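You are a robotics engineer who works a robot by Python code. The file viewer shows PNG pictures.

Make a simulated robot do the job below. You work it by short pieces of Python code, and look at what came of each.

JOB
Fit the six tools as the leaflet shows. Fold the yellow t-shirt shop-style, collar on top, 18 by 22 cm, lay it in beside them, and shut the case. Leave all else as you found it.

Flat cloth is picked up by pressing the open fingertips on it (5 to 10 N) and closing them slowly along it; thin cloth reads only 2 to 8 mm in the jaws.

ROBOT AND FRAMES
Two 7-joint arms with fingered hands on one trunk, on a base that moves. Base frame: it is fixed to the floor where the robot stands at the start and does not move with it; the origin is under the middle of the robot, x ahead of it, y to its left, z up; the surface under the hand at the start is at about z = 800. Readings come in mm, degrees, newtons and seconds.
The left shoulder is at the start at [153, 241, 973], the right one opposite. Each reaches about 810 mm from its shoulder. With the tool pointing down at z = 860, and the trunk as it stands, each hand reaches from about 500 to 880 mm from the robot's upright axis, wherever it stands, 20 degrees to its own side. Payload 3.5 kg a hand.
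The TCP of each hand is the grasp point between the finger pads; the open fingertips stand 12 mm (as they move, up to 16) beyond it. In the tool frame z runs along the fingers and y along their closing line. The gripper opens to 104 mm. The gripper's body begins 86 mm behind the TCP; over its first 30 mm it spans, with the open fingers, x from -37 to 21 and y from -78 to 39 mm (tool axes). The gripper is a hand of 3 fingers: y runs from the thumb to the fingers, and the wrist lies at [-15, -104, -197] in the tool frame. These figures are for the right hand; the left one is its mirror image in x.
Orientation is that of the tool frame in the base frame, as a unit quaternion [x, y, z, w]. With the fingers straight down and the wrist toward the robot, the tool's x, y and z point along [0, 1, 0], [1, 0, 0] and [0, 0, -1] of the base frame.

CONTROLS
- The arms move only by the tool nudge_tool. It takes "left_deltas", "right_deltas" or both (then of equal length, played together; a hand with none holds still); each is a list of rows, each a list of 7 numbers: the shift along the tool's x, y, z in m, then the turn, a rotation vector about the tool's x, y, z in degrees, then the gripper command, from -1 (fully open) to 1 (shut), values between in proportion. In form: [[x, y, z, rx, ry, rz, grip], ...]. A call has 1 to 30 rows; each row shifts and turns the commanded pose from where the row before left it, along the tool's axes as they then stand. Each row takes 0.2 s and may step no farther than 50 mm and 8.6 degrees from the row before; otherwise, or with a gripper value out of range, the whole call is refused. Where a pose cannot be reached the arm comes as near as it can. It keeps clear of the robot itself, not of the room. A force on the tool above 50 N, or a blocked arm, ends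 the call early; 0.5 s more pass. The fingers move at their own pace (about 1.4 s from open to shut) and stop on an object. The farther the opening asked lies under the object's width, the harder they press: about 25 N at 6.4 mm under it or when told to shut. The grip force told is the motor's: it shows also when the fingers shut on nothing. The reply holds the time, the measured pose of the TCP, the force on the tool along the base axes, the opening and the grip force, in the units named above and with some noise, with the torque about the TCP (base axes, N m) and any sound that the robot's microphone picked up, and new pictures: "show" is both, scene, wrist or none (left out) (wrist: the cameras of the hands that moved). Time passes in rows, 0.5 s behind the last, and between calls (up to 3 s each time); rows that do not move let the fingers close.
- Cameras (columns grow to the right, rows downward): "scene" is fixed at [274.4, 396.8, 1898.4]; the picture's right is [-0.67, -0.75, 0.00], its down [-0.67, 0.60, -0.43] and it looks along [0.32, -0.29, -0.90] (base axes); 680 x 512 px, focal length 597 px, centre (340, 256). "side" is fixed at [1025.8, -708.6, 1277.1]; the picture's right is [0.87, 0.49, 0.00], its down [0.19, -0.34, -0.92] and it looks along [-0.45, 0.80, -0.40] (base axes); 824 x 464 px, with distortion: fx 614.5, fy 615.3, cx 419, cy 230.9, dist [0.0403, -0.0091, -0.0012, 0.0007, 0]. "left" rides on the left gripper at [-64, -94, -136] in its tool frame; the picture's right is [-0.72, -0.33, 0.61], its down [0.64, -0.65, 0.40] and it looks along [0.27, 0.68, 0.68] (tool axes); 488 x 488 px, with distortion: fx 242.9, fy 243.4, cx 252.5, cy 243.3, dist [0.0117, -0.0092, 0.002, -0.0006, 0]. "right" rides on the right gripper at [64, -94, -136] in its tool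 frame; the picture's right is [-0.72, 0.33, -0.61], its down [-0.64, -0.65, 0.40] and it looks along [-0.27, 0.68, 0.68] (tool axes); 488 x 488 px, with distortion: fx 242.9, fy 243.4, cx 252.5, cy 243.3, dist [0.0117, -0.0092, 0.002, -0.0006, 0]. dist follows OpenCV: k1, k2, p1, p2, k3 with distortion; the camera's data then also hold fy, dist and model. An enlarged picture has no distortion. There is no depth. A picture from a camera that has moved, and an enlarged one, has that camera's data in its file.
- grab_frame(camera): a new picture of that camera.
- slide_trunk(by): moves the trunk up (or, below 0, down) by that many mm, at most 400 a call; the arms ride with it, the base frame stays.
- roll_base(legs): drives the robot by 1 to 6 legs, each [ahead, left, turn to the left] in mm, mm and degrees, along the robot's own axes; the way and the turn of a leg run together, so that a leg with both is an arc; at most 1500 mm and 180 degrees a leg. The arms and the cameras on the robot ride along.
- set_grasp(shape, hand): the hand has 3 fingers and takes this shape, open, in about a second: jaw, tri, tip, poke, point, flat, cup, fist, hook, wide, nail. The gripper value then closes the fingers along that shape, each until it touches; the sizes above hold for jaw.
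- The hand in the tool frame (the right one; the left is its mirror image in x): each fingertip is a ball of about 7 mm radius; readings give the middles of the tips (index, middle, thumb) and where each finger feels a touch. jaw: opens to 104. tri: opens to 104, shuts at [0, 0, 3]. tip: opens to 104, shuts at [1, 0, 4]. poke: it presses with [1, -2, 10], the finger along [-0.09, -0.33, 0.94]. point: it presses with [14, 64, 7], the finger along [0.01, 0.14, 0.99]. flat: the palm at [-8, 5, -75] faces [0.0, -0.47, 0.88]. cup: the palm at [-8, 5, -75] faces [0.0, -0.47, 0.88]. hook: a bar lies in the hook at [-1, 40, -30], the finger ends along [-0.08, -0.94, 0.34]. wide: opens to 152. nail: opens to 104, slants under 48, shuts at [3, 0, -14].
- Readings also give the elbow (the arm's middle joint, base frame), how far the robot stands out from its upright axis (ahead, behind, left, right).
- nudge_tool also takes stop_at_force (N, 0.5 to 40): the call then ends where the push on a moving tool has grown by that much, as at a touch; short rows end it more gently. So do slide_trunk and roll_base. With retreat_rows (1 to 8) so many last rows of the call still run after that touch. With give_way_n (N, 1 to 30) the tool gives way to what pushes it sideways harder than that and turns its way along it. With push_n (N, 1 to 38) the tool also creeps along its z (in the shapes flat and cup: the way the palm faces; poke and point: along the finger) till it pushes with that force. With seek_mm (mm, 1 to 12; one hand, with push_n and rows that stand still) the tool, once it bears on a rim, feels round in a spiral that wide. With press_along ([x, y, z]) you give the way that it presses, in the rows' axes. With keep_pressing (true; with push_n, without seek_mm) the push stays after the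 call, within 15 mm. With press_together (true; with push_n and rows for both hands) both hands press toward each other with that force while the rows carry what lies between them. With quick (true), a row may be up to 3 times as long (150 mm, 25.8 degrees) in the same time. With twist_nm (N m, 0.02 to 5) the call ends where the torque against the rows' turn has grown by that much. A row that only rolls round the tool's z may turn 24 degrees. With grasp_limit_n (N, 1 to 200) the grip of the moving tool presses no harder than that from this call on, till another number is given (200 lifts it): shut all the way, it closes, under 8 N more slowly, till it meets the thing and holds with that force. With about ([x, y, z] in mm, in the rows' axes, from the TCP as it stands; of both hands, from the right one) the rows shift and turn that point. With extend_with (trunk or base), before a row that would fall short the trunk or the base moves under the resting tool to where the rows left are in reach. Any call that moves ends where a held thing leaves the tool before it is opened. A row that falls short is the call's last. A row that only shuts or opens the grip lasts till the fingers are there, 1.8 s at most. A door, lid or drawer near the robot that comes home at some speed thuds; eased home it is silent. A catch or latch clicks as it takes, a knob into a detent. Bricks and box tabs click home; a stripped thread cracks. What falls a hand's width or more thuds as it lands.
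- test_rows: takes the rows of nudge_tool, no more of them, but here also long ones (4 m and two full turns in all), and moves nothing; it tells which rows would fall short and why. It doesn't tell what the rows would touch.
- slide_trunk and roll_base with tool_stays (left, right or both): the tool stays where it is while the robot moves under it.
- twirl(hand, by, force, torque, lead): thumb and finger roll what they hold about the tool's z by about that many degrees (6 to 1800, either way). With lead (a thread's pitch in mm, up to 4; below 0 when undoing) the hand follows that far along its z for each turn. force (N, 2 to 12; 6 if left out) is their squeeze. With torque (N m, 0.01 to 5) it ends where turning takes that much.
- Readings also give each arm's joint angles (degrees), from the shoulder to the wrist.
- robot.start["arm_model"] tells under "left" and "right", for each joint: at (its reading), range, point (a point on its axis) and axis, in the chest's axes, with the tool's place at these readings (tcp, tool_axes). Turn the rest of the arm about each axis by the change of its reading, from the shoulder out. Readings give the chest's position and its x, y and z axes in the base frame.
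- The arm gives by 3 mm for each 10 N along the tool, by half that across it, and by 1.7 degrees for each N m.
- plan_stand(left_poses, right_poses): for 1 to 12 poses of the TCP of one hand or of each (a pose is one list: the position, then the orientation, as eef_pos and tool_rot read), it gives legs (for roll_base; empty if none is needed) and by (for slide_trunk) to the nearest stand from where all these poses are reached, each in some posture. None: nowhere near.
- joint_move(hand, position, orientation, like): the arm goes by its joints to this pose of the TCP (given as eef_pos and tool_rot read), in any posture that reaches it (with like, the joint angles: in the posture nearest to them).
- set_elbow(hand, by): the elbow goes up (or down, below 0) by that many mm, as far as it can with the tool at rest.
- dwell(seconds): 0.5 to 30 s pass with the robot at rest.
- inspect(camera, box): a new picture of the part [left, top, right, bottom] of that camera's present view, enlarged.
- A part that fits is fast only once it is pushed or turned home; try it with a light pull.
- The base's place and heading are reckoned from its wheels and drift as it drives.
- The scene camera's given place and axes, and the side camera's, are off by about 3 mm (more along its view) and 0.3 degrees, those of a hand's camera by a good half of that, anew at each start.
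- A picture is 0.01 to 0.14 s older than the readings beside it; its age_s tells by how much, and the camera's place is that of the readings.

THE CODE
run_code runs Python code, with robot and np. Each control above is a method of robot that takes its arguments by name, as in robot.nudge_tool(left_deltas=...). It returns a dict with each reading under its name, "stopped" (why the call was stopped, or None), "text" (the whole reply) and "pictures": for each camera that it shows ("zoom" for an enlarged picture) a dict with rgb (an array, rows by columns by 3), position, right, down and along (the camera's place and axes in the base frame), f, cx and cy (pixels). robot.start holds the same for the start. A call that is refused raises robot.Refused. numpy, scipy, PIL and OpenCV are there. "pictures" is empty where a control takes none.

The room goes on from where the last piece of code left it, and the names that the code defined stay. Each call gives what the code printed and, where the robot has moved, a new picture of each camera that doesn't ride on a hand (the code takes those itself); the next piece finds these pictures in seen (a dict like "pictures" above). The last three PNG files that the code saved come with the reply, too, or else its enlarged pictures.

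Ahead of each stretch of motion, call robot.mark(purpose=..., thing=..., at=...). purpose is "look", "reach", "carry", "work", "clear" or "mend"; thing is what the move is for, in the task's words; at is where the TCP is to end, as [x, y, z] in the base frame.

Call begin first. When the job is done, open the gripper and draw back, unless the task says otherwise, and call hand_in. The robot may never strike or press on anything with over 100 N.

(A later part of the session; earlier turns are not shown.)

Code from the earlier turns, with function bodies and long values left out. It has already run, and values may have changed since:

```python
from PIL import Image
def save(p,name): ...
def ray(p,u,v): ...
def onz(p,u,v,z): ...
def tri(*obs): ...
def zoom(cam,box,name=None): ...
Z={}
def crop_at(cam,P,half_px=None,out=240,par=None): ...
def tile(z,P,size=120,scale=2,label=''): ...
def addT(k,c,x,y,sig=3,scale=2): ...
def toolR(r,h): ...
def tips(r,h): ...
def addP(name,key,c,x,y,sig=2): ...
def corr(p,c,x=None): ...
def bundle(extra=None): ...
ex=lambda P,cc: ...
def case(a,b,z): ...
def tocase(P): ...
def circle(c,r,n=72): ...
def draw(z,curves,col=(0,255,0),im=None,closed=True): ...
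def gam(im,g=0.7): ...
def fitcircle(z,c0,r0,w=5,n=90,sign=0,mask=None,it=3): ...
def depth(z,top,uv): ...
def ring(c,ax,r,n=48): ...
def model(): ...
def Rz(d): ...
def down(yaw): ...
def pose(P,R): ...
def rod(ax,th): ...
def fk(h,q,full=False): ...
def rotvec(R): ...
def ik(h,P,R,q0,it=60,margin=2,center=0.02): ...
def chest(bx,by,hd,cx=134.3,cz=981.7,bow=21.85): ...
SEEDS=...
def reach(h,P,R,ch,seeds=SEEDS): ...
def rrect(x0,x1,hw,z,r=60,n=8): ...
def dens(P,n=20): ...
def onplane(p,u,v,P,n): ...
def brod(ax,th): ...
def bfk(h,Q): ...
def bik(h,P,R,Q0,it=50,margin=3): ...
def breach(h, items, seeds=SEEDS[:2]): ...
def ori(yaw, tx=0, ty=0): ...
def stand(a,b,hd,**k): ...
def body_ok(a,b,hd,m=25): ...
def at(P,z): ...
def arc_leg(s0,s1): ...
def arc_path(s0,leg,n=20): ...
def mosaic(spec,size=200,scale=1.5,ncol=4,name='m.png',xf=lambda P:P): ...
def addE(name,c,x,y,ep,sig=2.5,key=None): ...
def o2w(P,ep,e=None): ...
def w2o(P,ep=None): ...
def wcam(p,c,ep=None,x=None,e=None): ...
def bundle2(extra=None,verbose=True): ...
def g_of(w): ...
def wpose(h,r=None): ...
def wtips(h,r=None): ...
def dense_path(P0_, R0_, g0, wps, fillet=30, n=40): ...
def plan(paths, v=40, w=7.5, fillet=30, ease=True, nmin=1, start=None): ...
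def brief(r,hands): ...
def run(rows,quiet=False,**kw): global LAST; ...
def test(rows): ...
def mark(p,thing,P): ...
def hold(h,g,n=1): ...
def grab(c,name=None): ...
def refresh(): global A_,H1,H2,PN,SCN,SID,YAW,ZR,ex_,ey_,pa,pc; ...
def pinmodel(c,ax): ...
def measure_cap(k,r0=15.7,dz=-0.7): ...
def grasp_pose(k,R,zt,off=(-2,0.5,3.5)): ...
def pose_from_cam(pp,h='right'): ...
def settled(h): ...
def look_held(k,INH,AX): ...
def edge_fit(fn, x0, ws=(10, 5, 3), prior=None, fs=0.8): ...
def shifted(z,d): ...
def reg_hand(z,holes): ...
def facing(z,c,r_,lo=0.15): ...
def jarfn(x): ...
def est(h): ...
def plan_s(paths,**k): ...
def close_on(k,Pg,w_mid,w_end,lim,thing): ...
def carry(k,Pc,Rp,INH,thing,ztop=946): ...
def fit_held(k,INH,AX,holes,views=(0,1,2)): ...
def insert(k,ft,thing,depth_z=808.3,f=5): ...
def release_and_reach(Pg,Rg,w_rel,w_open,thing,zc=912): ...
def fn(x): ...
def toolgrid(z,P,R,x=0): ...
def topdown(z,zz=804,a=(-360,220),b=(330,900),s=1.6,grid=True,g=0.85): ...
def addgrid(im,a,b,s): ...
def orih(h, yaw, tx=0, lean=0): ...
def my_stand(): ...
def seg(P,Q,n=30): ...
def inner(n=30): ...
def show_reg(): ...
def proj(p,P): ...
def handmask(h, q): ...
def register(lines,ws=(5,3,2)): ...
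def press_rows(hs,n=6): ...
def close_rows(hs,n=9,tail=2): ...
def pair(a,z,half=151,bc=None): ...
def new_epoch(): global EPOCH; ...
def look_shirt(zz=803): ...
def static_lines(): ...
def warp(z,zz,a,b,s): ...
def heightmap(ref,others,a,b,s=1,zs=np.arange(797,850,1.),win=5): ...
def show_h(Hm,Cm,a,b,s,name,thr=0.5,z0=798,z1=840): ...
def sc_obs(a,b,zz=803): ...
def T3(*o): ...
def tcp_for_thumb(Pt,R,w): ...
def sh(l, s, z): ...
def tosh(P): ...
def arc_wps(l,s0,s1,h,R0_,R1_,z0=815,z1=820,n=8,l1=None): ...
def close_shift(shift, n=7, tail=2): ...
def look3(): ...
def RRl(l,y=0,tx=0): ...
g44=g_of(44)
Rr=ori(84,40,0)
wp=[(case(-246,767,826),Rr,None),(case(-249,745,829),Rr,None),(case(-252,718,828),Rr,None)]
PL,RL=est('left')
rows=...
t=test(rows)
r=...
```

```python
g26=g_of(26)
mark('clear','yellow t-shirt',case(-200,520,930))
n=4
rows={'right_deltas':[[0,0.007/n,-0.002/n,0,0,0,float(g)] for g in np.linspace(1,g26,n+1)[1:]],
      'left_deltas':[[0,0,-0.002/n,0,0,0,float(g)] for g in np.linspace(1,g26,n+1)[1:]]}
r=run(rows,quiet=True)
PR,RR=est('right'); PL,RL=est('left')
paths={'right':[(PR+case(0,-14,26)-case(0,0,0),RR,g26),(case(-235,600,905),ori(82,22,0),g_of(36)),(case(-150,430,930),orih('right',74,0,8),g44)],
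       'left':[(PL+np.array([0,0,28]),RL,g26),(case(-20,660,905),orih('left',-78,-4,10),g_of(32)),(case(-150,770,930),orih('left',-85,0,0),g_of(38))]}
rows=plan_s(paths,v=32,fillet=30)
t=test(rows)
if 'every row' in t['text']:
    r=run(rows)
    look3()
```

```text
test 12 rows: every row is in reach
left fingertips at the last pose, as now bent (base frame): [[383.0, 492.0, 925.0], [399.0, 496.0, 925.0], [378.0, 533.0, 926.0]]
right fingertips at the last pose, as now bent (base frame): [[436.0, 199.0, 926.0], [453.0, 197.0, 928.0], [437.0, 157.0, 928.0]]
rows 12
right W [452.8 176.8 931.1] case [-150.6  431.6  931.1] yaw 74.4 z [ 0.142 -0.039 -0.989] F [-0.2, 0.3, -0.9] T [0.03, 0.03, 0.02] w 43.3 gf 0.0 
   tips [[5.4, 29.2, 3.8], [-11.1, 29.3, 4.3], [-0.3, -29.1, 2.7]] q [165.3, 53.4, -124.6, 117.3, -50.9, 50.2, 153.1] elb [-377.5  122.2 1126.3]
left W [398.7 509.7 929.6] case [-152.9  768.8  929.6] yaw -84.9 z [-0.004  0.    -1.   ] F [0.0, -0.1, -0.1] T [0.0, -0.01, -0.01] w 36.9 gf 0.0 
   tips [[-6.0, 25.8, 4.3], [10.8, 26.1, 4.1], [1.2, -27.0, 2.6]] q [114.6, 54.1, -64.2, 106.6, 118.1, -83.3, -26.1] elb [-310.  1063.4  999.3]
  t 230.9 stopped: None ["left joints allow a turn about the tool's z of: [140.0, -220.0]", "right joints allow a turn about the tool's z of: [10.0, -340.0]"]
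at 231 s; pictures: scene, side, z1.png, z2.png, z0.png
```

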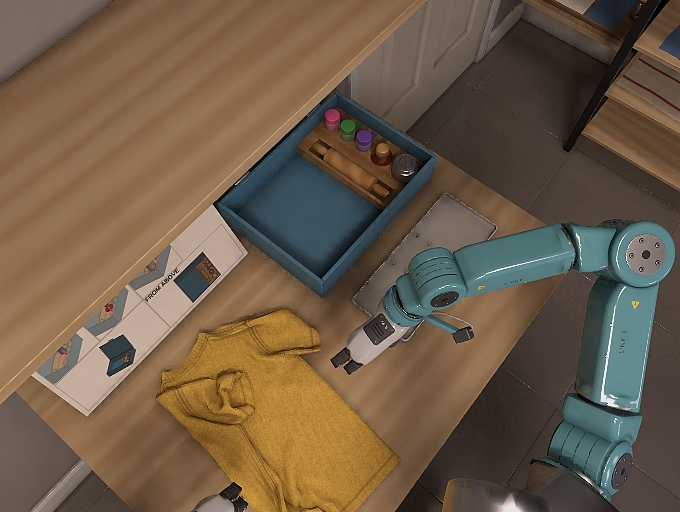

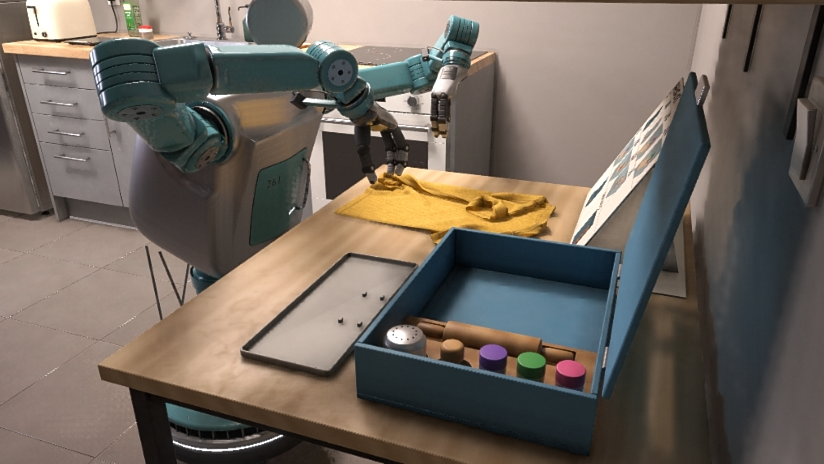

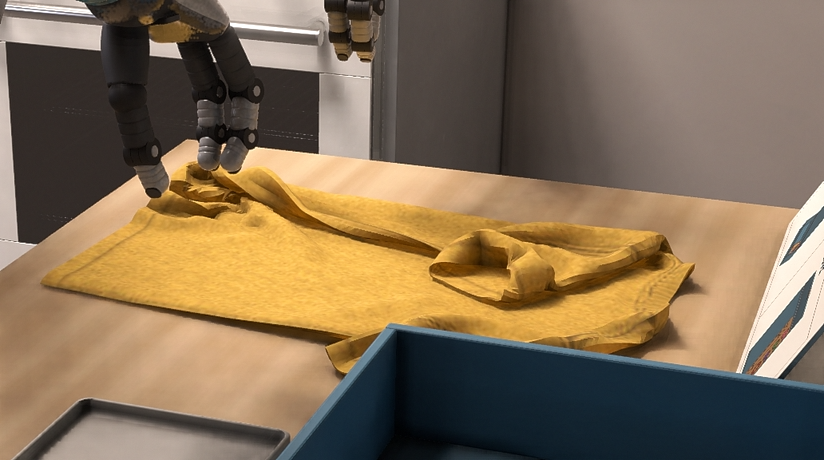

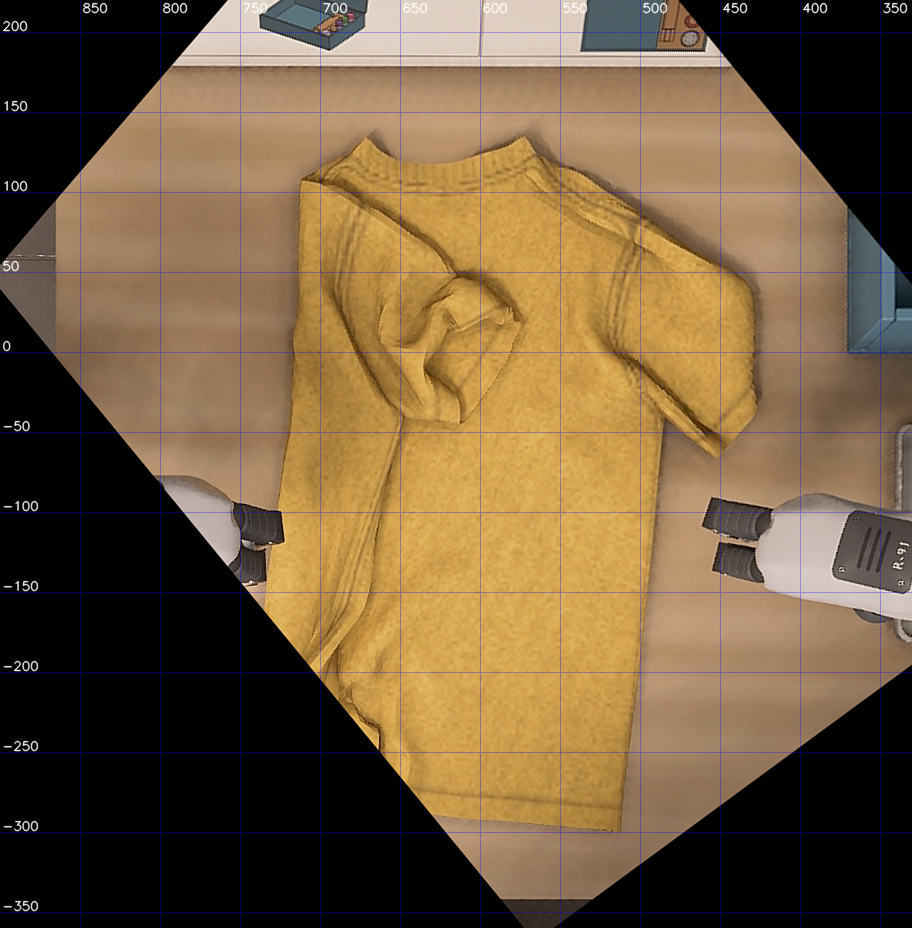

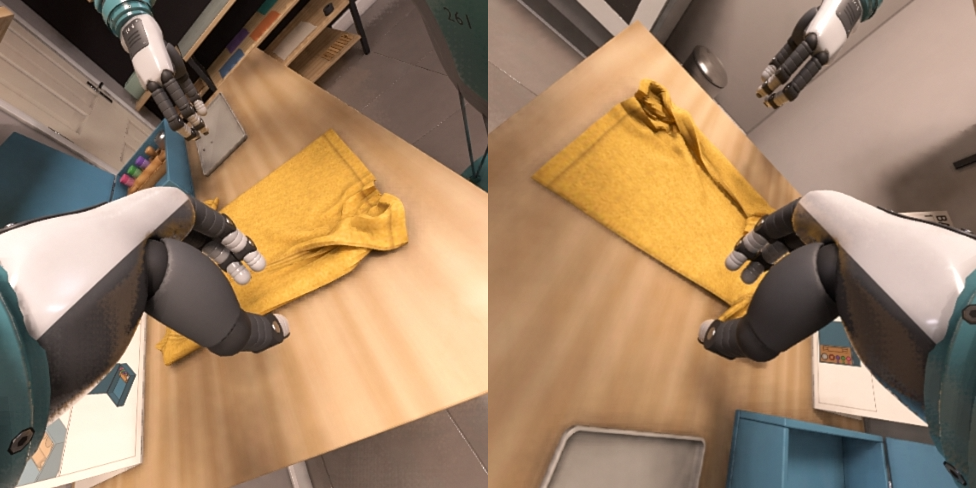

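```python
zl=wcam(zoom('left',[290,130,440,280]),'left'); zr=wcam(zoom('right',[90,50,230,190]),'right')
Image.fromarray(np.hstack([zl['rgb'],zr['rgb']])).save('z0.png')
Image.fromarray(topdown(zl,808,a=(-330,-100),b=(600,830),s=3.5)).save('z1.png')
zs=wcam(zoom('side',[355,155,445,205],'z2.png'),'side')
```

```text
at 231 s; pictures: z0.png, z1.png, z2.png
```

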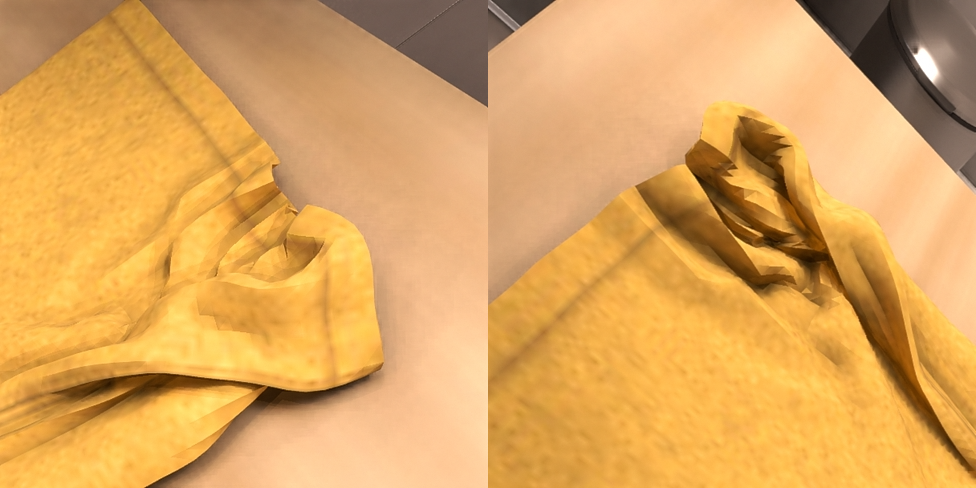

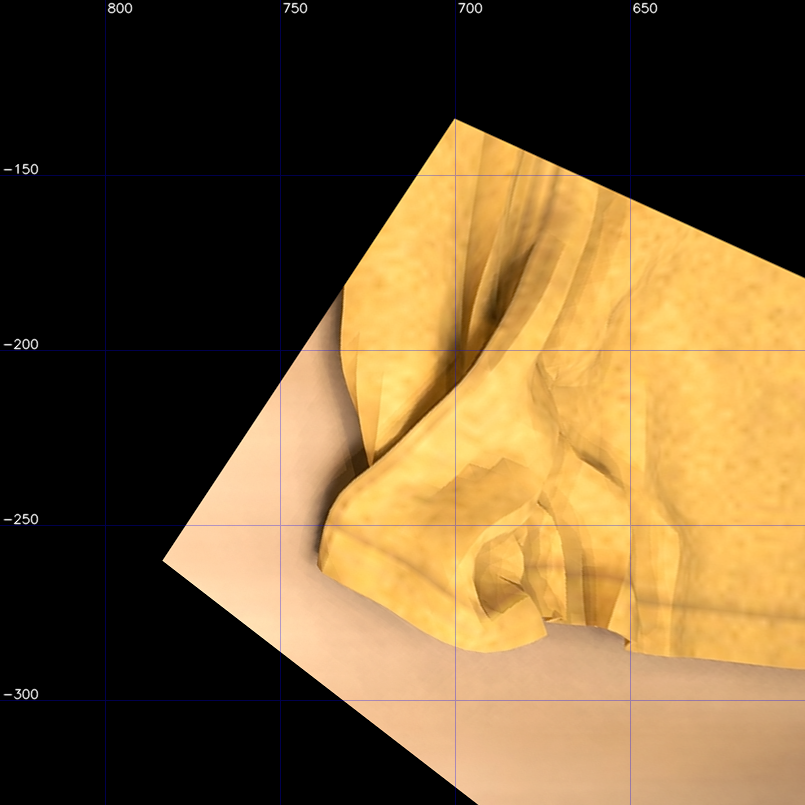

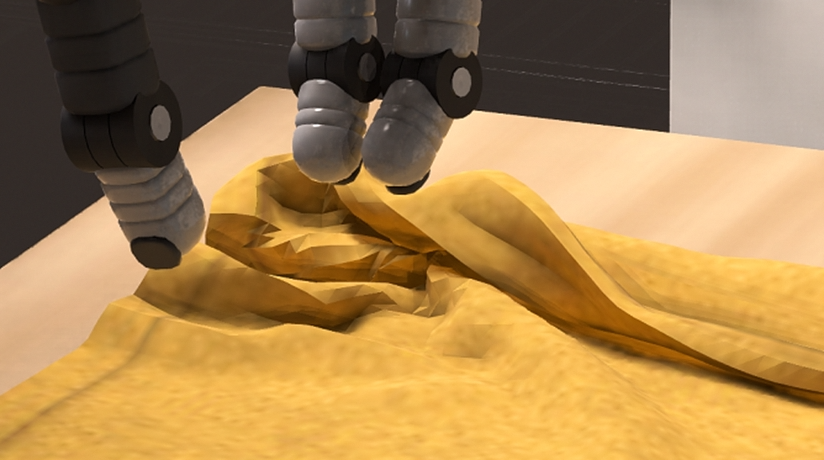

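```python
g30=g_of(32)
for yw,txe in [(-90,-30),(-80,-30),(-90,0)]:
    Rs=ori(yw,45,0)
    wp=[(case(-245,790,850),Rs,g30),(case(-248,715,826),Rs,g30),(case(-248,815,830),ori(yw,40,0),1),(case(-252,750,880),ori(yw,5,0),1),(case(-258,675,826),ori(yw,txe,0),1)]
    rows=plan_s({'left':wp},v=48,fillet=5,ease=False)
    print(yw,txe); t=test(rows)
```

```text
-90 -30
test 20 rows: every row is in reach
left fingertips at the last pose, as now bent (base frame): [[293.0, 381.0, 809.0], [310.0, 384.0, 809.0], [293.0, 427.0, 836.0]]
-80 -30
test 20 rows: left hand would fall short: row 7, 8 (row 7: joint 3, 5 at its end (1 is at the shoulder); short by 7.0 mm and 1.0 degrees; another posture of the arm reaches the last pose; with extend_with the robot looks for a place from which the rows are in reach)
left fingertips at the last pose, as now bent (base frame): [[297.0, 381.0, 809.0], [313.0, 387.0, 809.0], [288.0, 426.0, 836.0]]
-90 0
test 17 rows: every row is in reach
left fingertips at the last pose, as now bent (base frame): [[294.0, 376.0, 821.0], [311.0, 379.0, 821.0], [292.0, 429.0, 822.0]]
at 231 s; pictures: scene, side
```

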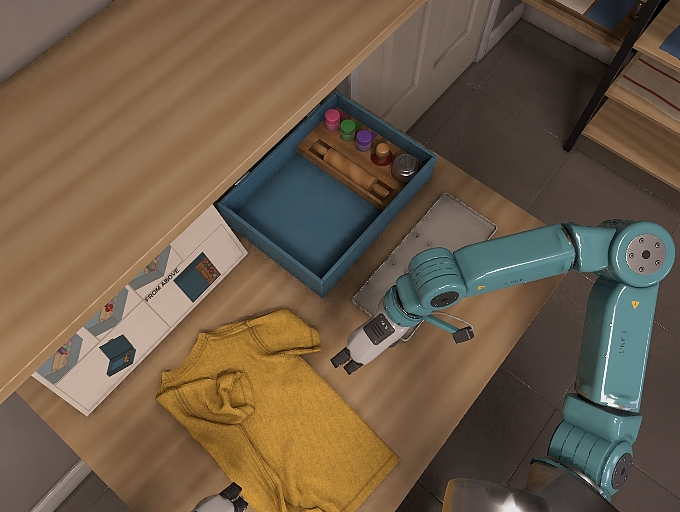

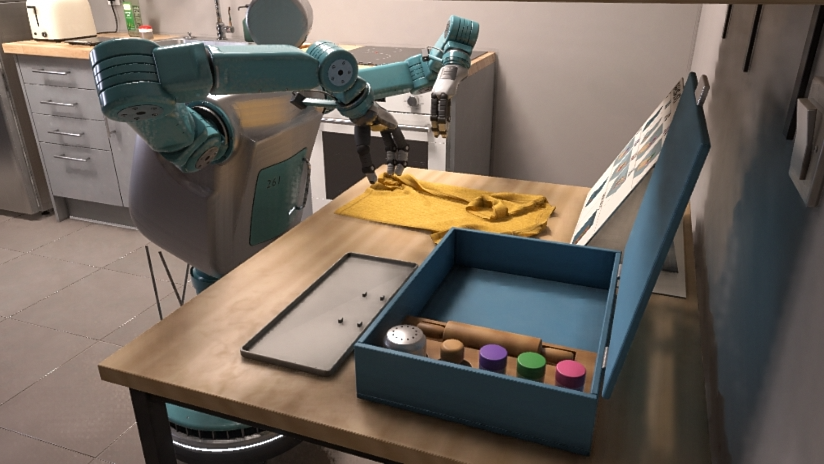

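```python
print(my_stand())
def chk(h,poses,st):
    return breach(h,[(P,R,st) for P,R in poses],SEEDS[:1])
```

```text
(np.float64(-663.1), np.float64(594.5), np.float64(-0.1455523112426853))
at 231 s; pictures: none, as the robot has not moved
```

```python
def tq(paths,**k):
    rows=plan_s(paths,v=140,w=25,fillet=3,ease=False,**k)
    r=robot.test_rows(**rows); print(len(next(iter(rows.values()))),r['text'].split('\n')[0][:330])
g40=g_of(40)
print('right near')
for yw,tx,ln in [(85,0,0),(85,0,-10),(85,15,0),(100,0,0)]:
    R_=orih('right',yw,tx,ln)
    tq({'right':[(case(-273,541,850),R_,g40),(case(-273,541,813),R_,g40),(case(-268,620,880),orih('right',yw,20,ln),1),(case(-262,700,826),orih('right',yw,30,ln),1)]})
print('left far')
for yw,tx,ln in [(-90,0,17),(-75,10,20),(-100,10,25)]:
    R_=orih('left',yw,tx,ln)
    tq({'left':[(case(15,460,850),R_,g40),(case(15,460,813),R_,g40),(case(15,540,900),R_,1),(case(15,630,840),R_,1)]})
print('left near')
for yw,tx,ln in [(-95,0,0)]:
    R_=orih('left',yw,tx,ln)
    tq({'left':[(case(-273,541,850),R_,g40),(case(-273,541,813),R_,g40),(case(-268,620,880),orih('left',yw,-15,ln),1),(case(-262,700,826),orih('left',yw,-30,ln),1)]})
print('right far')
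for yw,tx,ln in [(74,0,17),(100,0,17)]:
    R_=orih('right',yw,tx,ln)
    tq({'right':[(case(15,460,850),R_,g40),(case(15,460,813),R_,g40),(case(15,540,900),orih('right',yw,15,ln),1),(case(15,630,840),orih('right',yw,30,ln),1)]})
```

```text
right near
5 every row is in reach
5 every row is in reach
5 every row is in reach
5 every row is in reach
left far
7 every row is in reach
7 every row is in reach
7 every row is in reach
left near
6 every row is in reach
right far
5 every row is in reach
5 every row is in reach
at 231 s; pictures: scene, side
```

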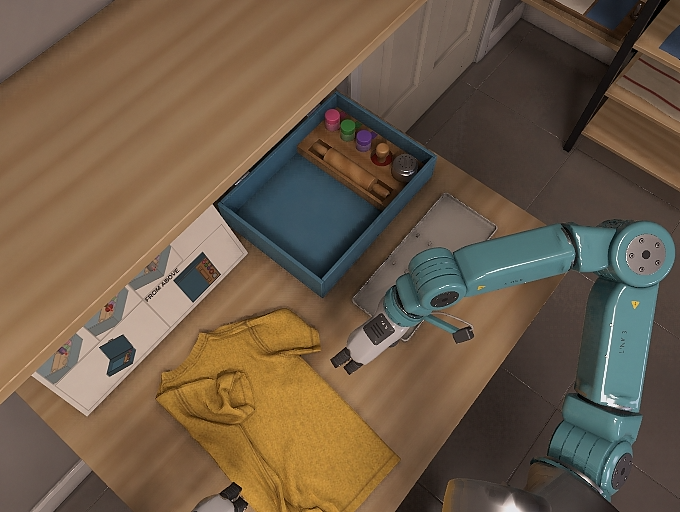

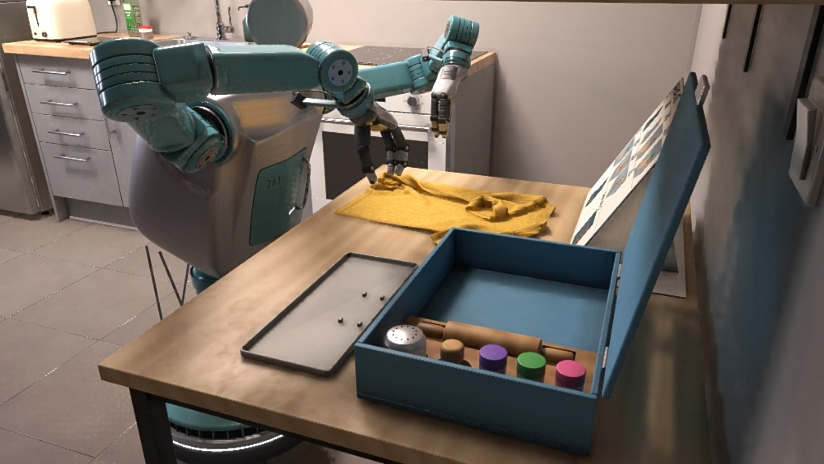

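```python
RRg=orih('right',85,0,0); Rs=ori(-90,45,0)
paths={'right':[(case(-262,528,880),RRg,g40),(case(-273,541,832),RRg,g40)],
       'left':[(case(-230,800,880),ori(-89,35,0),g30),(case(-246,775,842),Rs,g30)]}
rows=plan_s(paths,v=32,fillet=30)
t=test(rows)
if 'every row' in t['text']:
    mark('mend','yellow t-shirt, left hem corner',case(-248,720,826))
    r=run(rows)
    zl1=zl
    zl2=wcam(zoom('left',[190,190,370,370],'z0.png'),'left')
    zr2=wcam(zoom('right',[130,220,330,420]),'right')
    Image.fromarray(topdown(zr2,805,a=(-330,-200),b=(480,620),s=5)).save('z1.png')
    zs=wcam(zoom('side',[345,140,445,196],'z2.png'),'side')
```

```text
test 8 rows: every row is in reach
left fingertips at the last pose, as now bent (base frame): [[289.0, 481.0, 857.0], [305.0, 484.0, 857.0], [289.0, 520.0, 820.0]]
right fingertips at the last pose, as now bent (base frame): [[292.0, 296.0, 829.0], [309.0, 297.0, 829.0], [302.0, 238.0, 830.0]]
rows 8
right W [314.4 264.5 832.6] case [-273.9  539.5  832.6] yaw 84.5 z [-0.006 -0.001 -1.   ] F [-0.4, 0.2, -0.2] T [0.05, -0.05, 0.04] w 40.8 gf 0.1 
   tips [[6.2, 26.5, 4.2], [-10.5, 28.5, 4.0], [0.2, -28.8, 2.7]] q [162.3, 35.1, -129.9, 138.5, -58.7, 22.1, 172.3] elb [-326.2  195.1 1162.8]
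left W [307.9 502.7 842. ] case [-243.8  775.9  842. ] yaw -89.8 z [ 0.006 -0.707 -0.708] F [-0.3, -0.3, -0.3] T [0.01, 0.0, 0.0] w 32.9 gf 0.0 
   tips [[-6.6, 22.6, 5.0], [11.2, 22.8, 3.8], [-0.5, -24.0, 2.9]] q [38.7, 83.8, -27.5, 124.1, 163.1, -52.2, -90.5] elb [-468.  1132.3  938.3]
  t 233.2 stopped: None ["left joints allow a turn about the tool's z of: [150.0, 0.0]", "right joints allow a turn about the tool's z of: [0.0, -260.0]"]
at 233 s; pictures: scene, side, z0.png, z1.png, z2.png
```

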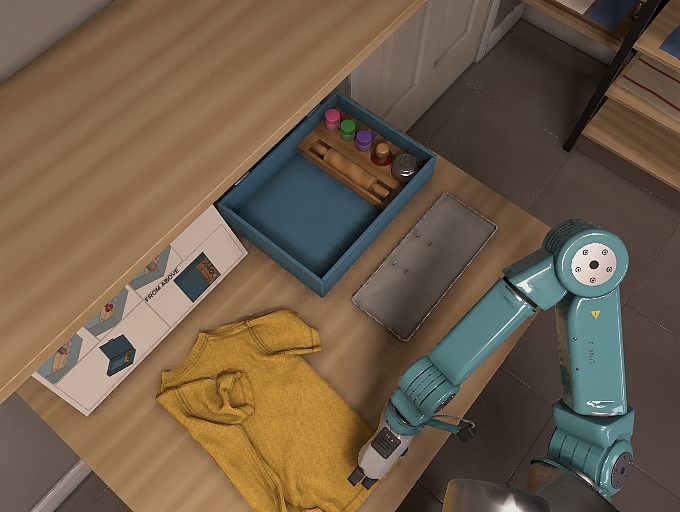

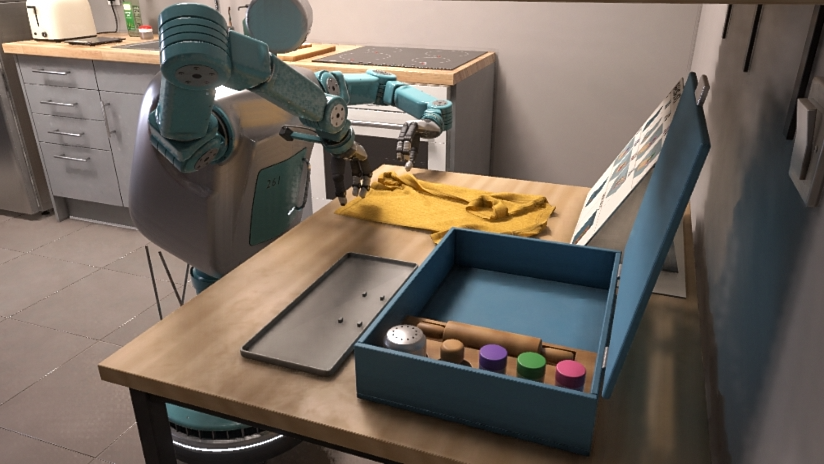

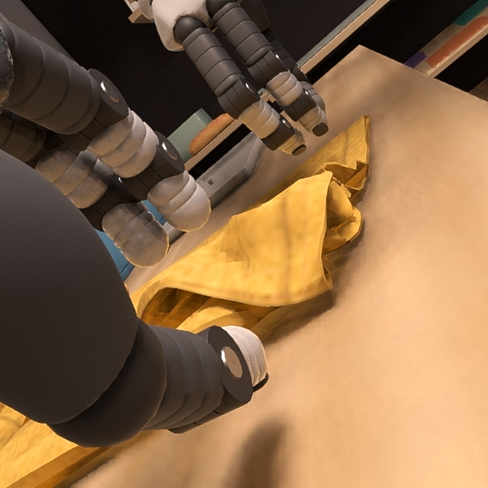

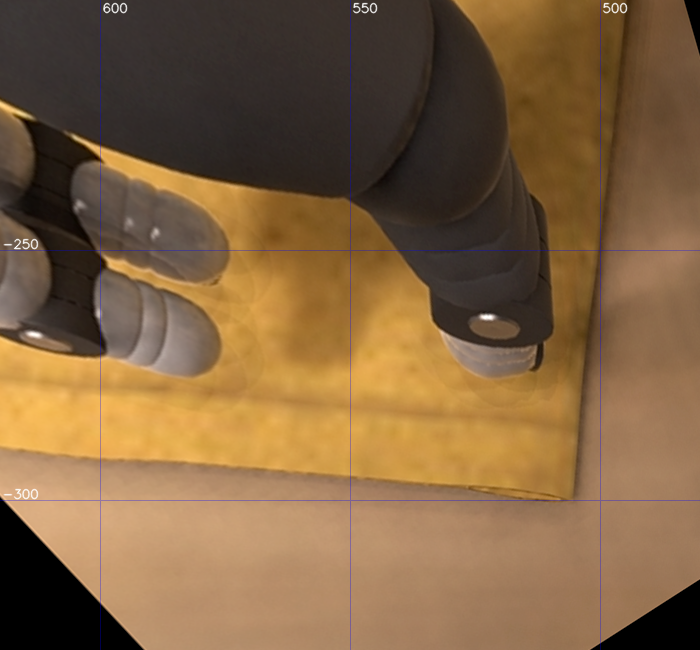

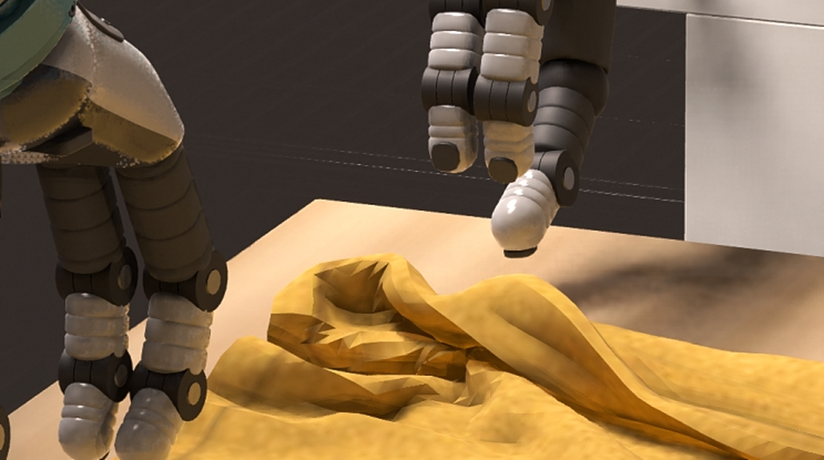

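```python
print('corner',T3((zl1,383,366),(zl2,331,289)))
print('stitch@edge',T3((zl1,330,390),(zl2,281,305)))
print('top',T3((zl1,335,210),(zl2,331,173)))
# side edge: intersect curves
e1=[(383,366),(360,381),(330,390),(300,391),(270,386),(240,380),(200,375),(150,374)]
e2=np.array([(331,289),(310,299),(281,305),(255,304),(230,299),(205,293),(180,288),(160,289),(145,299)],float)
e2d=np.vstack([np.linspace(e2[i],e2[i+1],10) for i in range(len(e2)-1)])
for p in e1:
    best=min(((T3((zl1,*p),(zl2,*q)),q) for q in e2d),key=lambda x:sum(x[0][1]))
    print(p,best)
```

```text
corner (array([-262.2,  738.7,  806.2]), [0.5, 0.5])
stitch@edge (array([-246.3,  738.7,  811.4]), [0.1, 0.1])
top (array([-280.8,  695. ,  825.7]), [0.8, 0.8])
(383, 366) ((array([-262.2,  738.7,  806.2]), [0.5, 0.5]), array([331., 289.]))
(360, 381) ((array([-254.8,  739.5,  807.7]), [0.1, 0.1]), array([310., 299.]))
(330, 390) ((array([-246.3,  738.7,  811.4]), [0.1, 0.1]), array([281., 305.]))
(300, 391) ((array([-239.5,  735.5,  815.1]), [0.1, 0.1]), array([257.88888889, 304.11111111]))
(270, 386) ((array([-233.5,  730.5,  818.6]), [0.0, 0.0]), array([238.33333333, 300.66666667]))
(240, 380) ((array([-227.6,  724.6,  821.6]), [0.1, 0.1]), array([221.66666667, 297.        ]))
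(200, 375) ((array([-218.9,  719.6,  829. ]), [0.0, 0.0]), array([191.11111111, 290.22222222]))
(150, 374) ((array([-206.7,  713.1,  835.4]), [0.1, 0.1]), array([158.33333333, 290.11111111]))
at 233 s; pictures: none, as the robot has not moved
```

```python
Rs=ori(-112,45,0)
paths={'right':[(case(-275,537,822),RRg,g40),(case(-275,537,816),RRg,g40)],
       'left':[(case(-230,752,829),Rs,g30),(case(-234,738,828),Rs,g30)]}
rows=plan_s(paths,v=14,fillet=8)
t=test(rows)
if 'every row' in t['text']:
    r=run(rows)
    r=run(press_rows(['right'],4),push_n=5,keep_pressing=True)
    print(np.array([tocase(p) for p in wtips('left')]))
    rows=plan_s({'left':[(case(-244,720,828),Rs,g30),(case(-248,717,829),Rs,g30)]},v=7,fillet=4)
    r=run(rows)
    print(np.array([tocase(p) for p in wtips('left')]))
    zl3=wcam(zoom('left',[190,190,370,370],'z0.png'),'left')
    zs=wcam(zoom('side',[345,140,445,196],'z2.png'),'side')
```

```text
test 6 rows: every row is in reach
left fingertips at the last pose, as now bent (base frame): [[297.0, 451.0, 841.0], [313.0, 447.0, 841.0], [310.0, 483.0, 808.0]]
right fingertips at the last pose, as now bent (base frame): [[291.0, 290.0, 812.0], [308.0, 293.0, 812.0], [301.0, 236.0, 813.0]]
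rows 6
right W [312.2 262.  814.8] case [-276.4  537.4  814.8] yaw 85.0 z [-0.001  0.006 -1.   ] F [-0.1, 0.2, 0.8] T [-0.01, 0.02, -0.01] w 40.8 gf 0.0 
   tips [[6.2, 26.5, 4.2], [-10.5, 28.5, 4.0], [0.2, -28.8, 2.7]] q [162.2, 33.7, -134.0, 139.9, -62.8, 17.5, 173.4] elb [-325.   202.9 1161.8]
left W [323.7 466.3 827.5] case [-233.7  737.5  827.5] yaw -112.2 z [-0.267 -0.656 -0.706] F [0.1, -0.2, -0.5] T [0.02, 0.01, 0.0] w 32.8 gf 0.1 
   tips [[-6.6, 22.6, 5.0], [11.2, 22.8, 3.8], [-0.5, -24.0, 2.9]] q [59.7, 55.8, -37.8, 108.1, 144.8, -77.5, -75.0] elb [-374.4 1073.   842.7]
  t 234.9 stopped: None ["left joints allow a turn about the tool's z of: [130.0, -100.0]", "right joints allow a turn about the tool's z of: [0.0, -260.0]"]
rows 4
right W [313.3 263.2 814.7] case [-275.2  538.4  814.7] yaw 85.0 z [ 0.003  0.008 -1.   ] F [1.3, -1.6, 4.6] T [0.09, 0.05, -0.04] w 41.1 gf 0.1 
   tips [[6.2, 26.5, 4.2], [-10.9, 27.1, 3.7], [0.2, -28.8, 2.7]] q [162.3, 33.0, -135.0, 140.0, -63.3, 16.1, 173.5] elb [-326.1  207.9 1167.1]
  t 235.9 stopped: None ['left_mean force: [0.22, -0.2, 0.33]', 'right_mean force: [-0.23, 0.23, 2.0]', 'right_still pressing with: 5', "right joints allow a turn about the tool's z of: [0.0, -260.0]"]
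[[-247.4  722.   839.9]
 [-230.6  715.9  840.9]
 [-228.8  751.5  808.4]]
rows 5
left W [311.8 445.1 827.6] case [-248.7  718.4  827.6] yaw -112.2 z [-0.265 -0.656 -0.706] F [0.4, 0.8, 0.9] T [0.0, -0.02, -0.02] w 31.0 gf 0.0 
   tips [[-6.6, 22.6, 5.0], [11.2, 22.8, 3.8], [-0.3, -22.2, 2.9]] q [59.6, 55.8, -39.7, 112.9, 143.8, -72.6, -73.7] elb [-370.6 1070.5  843.1]
  t 237.4 stopped: None ['left_touch: [-, -, [-4.2, -26.8, 12.2]]', 'right_still pressing with: 5', "left joints allow a turn about the tool's z of: [130.0, -70.0]"]
[[-262.2  702.8  840. ]
 [-245.4  696.7  841. ]
 [-243.8  731.1  809.8]]
at 237 s; pictures: scene, side, z0.png, z2.png
```

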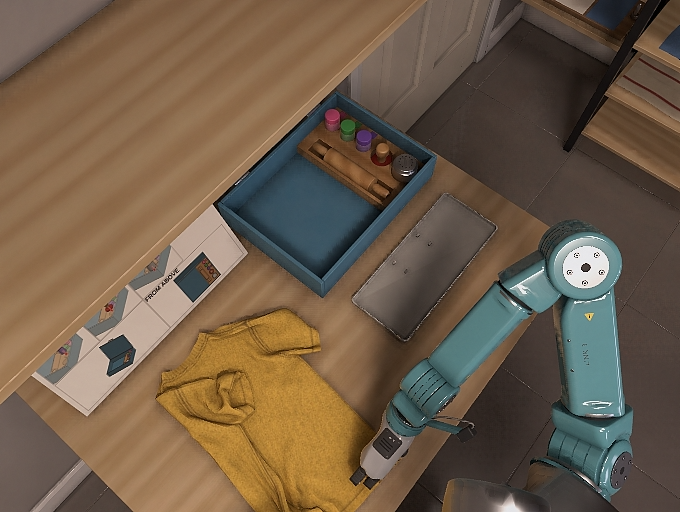

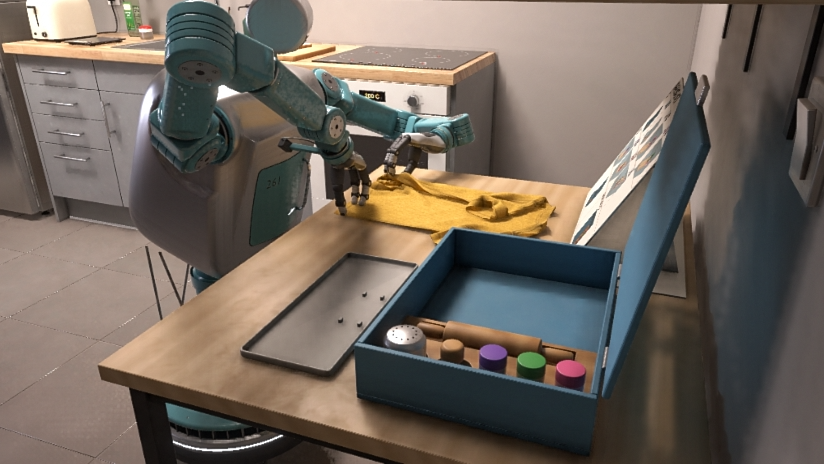

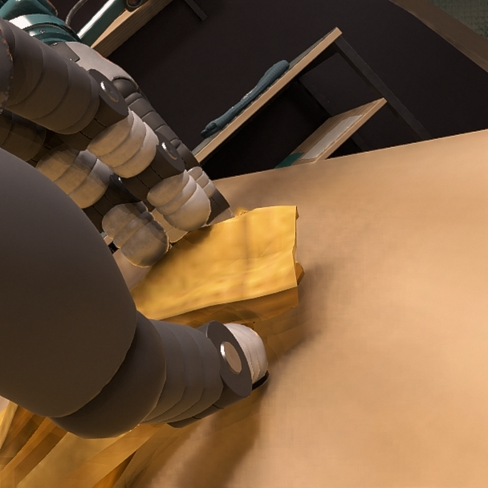

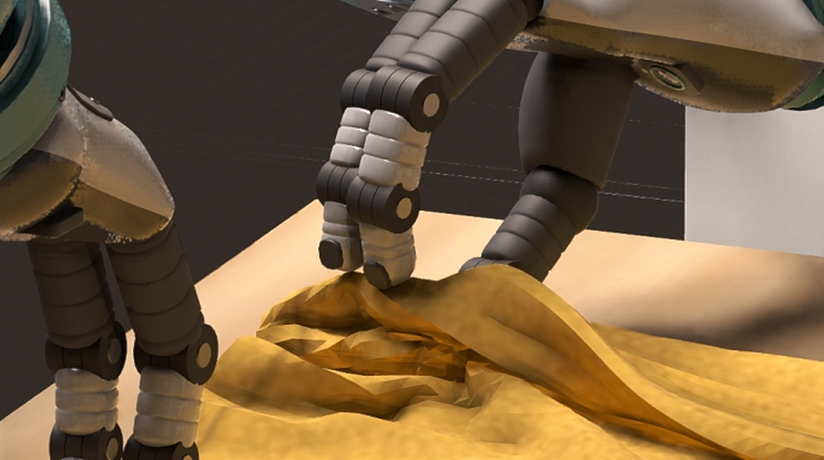

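```python
P,R=est('left')
for uv in [(297,287),(250,297),(200,307),(297,207),(245,212)]:
    o,d=ray(zl3,*uv)
    print(uv,[(tocase(o+d*t).round(0).tolist(),(R.T@(o+d*t-P)).round(0).tolist()) for t in (165,175,185,195)])
zr3=wcam(zoom('right',[170,130,290,250],'z1.png'),'right')
grab('right','z0.png')
zsc=wcam(zoom('scene',[220,452,300,512],'z2.png'),'scene')
```

```text
(297, 287) [([-264.0, 735.0, 812.0], [-21.0, -18.0, 4.0]), ([-265.0, 726.0, 809.0], [-19.0, -14.0, 13.0]), ([-266.0, 716.0, 807.0], [-16.0, -9.0, 21.0]), ([-268.0, 707.0, 804.0], [-14.0, -4.0, 30.0])]
(250, 297) [([-254.0, 733.0, 818.0], [-11.0, -15.0, -1.0]), ([-255.0, 724.0, 815.0], [-8.0, -11.0, 7.0]), ([-255.0, 714.0, 813.0], [-5.0, -6.0, 16.0]), ([-256.0, 704.0, 810.0], [-2.0, -1.0, 24.0])]
(200, 307) [([-244.0, 732.0, 824.0], [-1.0, -13.0, -7.0]), ([-244.0, 722.0, 822.0], [3.0, -8.0, 1.0]), ([-244.0, 712.0, 820.0], [7.0, -3.0, 9.0]), ([-243.0, 702.0, 818.0], [10.0, 2.0, 17.0])]
(297, 207) [([-278.0, 734.0, 826.0], [-33.0, -4.0, -1.0]), ([-280.0, 724.0, 824.0], [-31.0, 1.0, 7.0]), ([-281.0, 715.0, 822.0], [-30.0, 7.0, 15.0]), ([-283.0, 705.0, 820.0], [-28.0, 12.0, 23.0])]
(245, 212) [([-268.0, 731.0, 833.0], [-23.0, 0.0, -7.0]), ([-269.0, 721.0, 832.0], [-20.0, 6.0, 1.0]), ([-270.0, 712.0, 830.0], [-18.0, 12.0, 9.0]), ([-272.0, 702.0, 829.0], [-16.0, 18.0, 16.0])]
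at 237 s; pictures: z1.png, z0.png, z2.png
```

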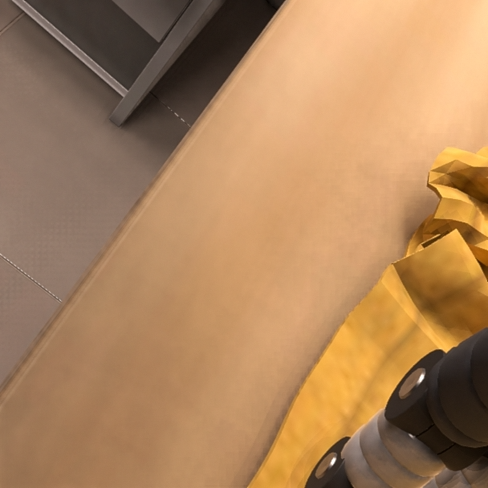

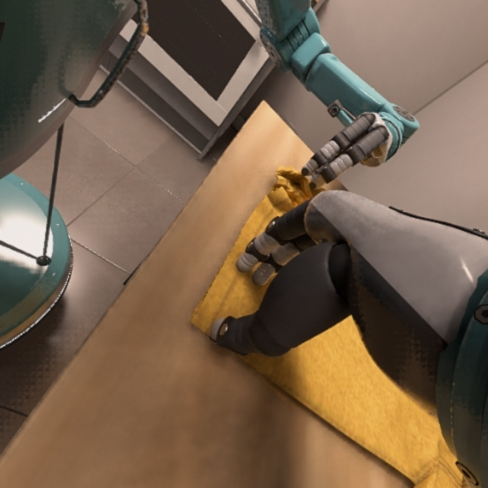

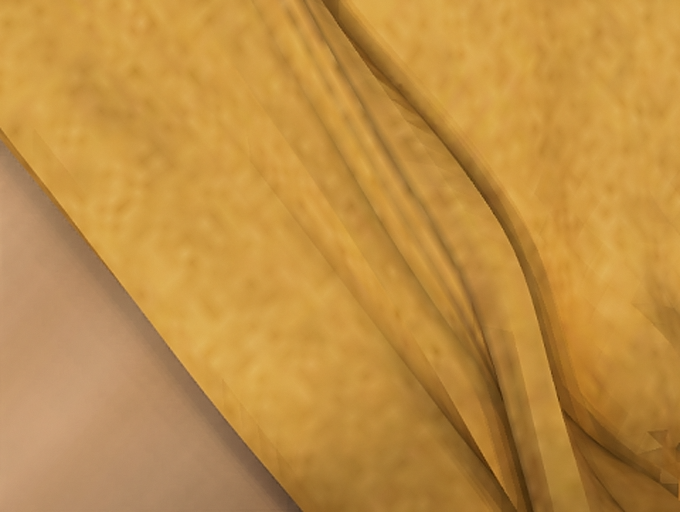

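```python
n=5
rows={'left_deltas':[[0,0.003/n,0.003/n,0,0,0,float(g)] for g in np.linspace(g30,1,n+1)[1:]]+[[0,0,0,0,0,0,1.]]}
r=run(rows)
zl3=wcam(zoom('left',[190,190,370,370],'z0.png'),'left')
zs=wcam(zoom('side',[345,140,445,196],'z2.png'),'side')
```

```text
rows 6
left W [310.3 440.6 828.1] case [-250.9  714.2  828.1] yaw -112.2 z [-0.265 -0.656 -0.706] F [0.3, 0.4, -0.5] T [-0.01, 0.0, 0.01] w 6.1 gf 24.9 
   tips [[-10.4, 8.9, 3.3], [10.6, 7.5, 2.1], [-3.2, 0.7, -0.7]] q [59.6, 55.5, -39.8, 113.4, 143.4, -72.0, -73.3] elb [-373.8 1073.9  840.2]
  t 239.4 stopped: None ['right_still pressing with: 5', "left joints allow a turn about the tool's z of: [140.0, -70.0]"]
at 240 s; pictures: scene, side, z0.png, z2.png
```

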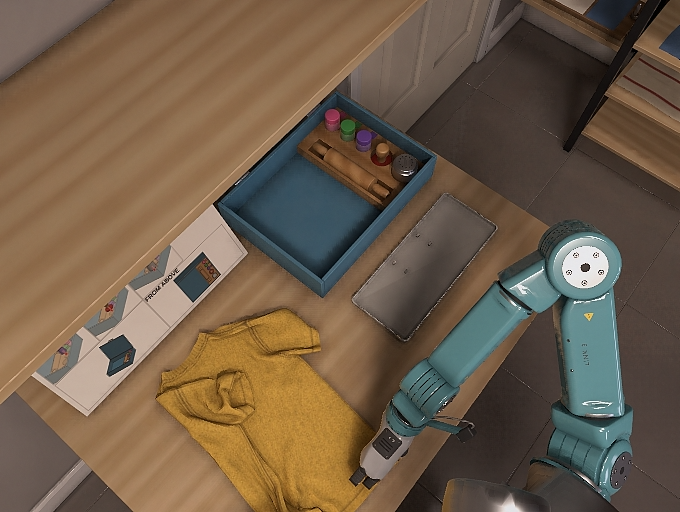

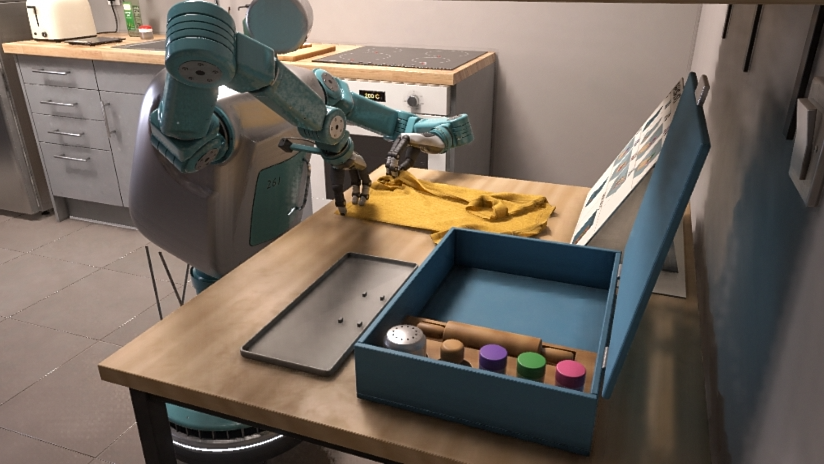

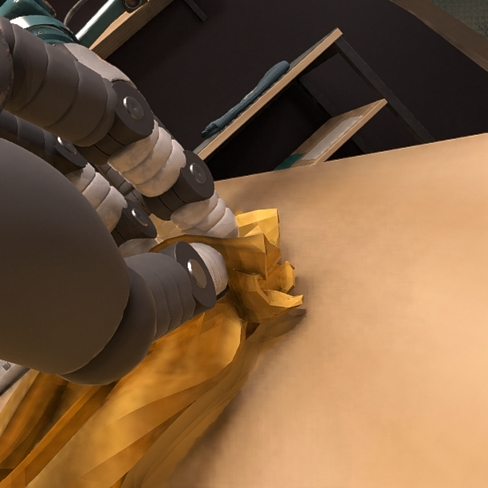

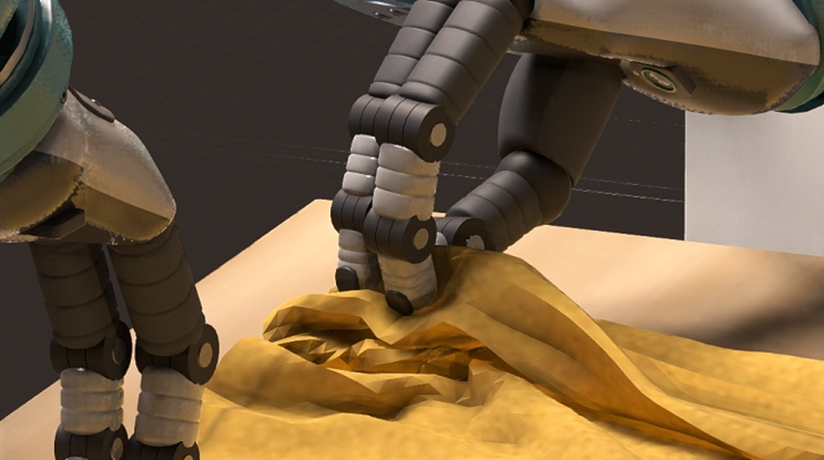

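```python
Rs2=ori(-106,42,0)
rows=plan_s({'left':[(case(-246,745,862),Rs,None),(case(-238,790,866),Rs2,None),(case(-237,808,850),Rs2,None)]},v=14,fillet=20)
t=test(rows)
if 'every row' in t['text']:
    r=run(rows)
    zl3=wcam(zoom('left',[150,150,410,410],'z0.png'),'left')
    zs=wcam(zoom('side',[320,120,600,270],'z2.png'),'side')
    zr3=wcam(zoom('right',[220,100,380,260],'z1.png'),'right')
```

```text
test 10 rows: every row is in reach
left fingertips at the last pose, as now bent (base frame): [[288.0, 528.0, 853.0], [304.0, 529.0, 853.0], [294.0, 537.0, 849.0]]
rows 10
left W [311.  536.2 849.3] case [-235.5  808.5  849.3] yaw -106.3 z [-0.186 -0.643 -0.743] F [0.2, -1.2, 0.2] T [0.0, 0.01, 0.02] w 3.0 gf 25.1 
   tips [[-1.9, 8.8, 2.9], [11.6, 8.7, 3.4], [1.1, -1.4, -0.2]] q [55.3, 69.8, -31.3, 108.6, 152.3, -79.6, -78.8] elb [-417.6 1113.5  890.7]
  t 242.8 stopped: None ['right_still pressing with: 5', "left joints allow a turn about the tool's z of: [120.0, -110.0]"]
at 243 s; pictures: scene, side, z0.png, z2.png, z1.png
```

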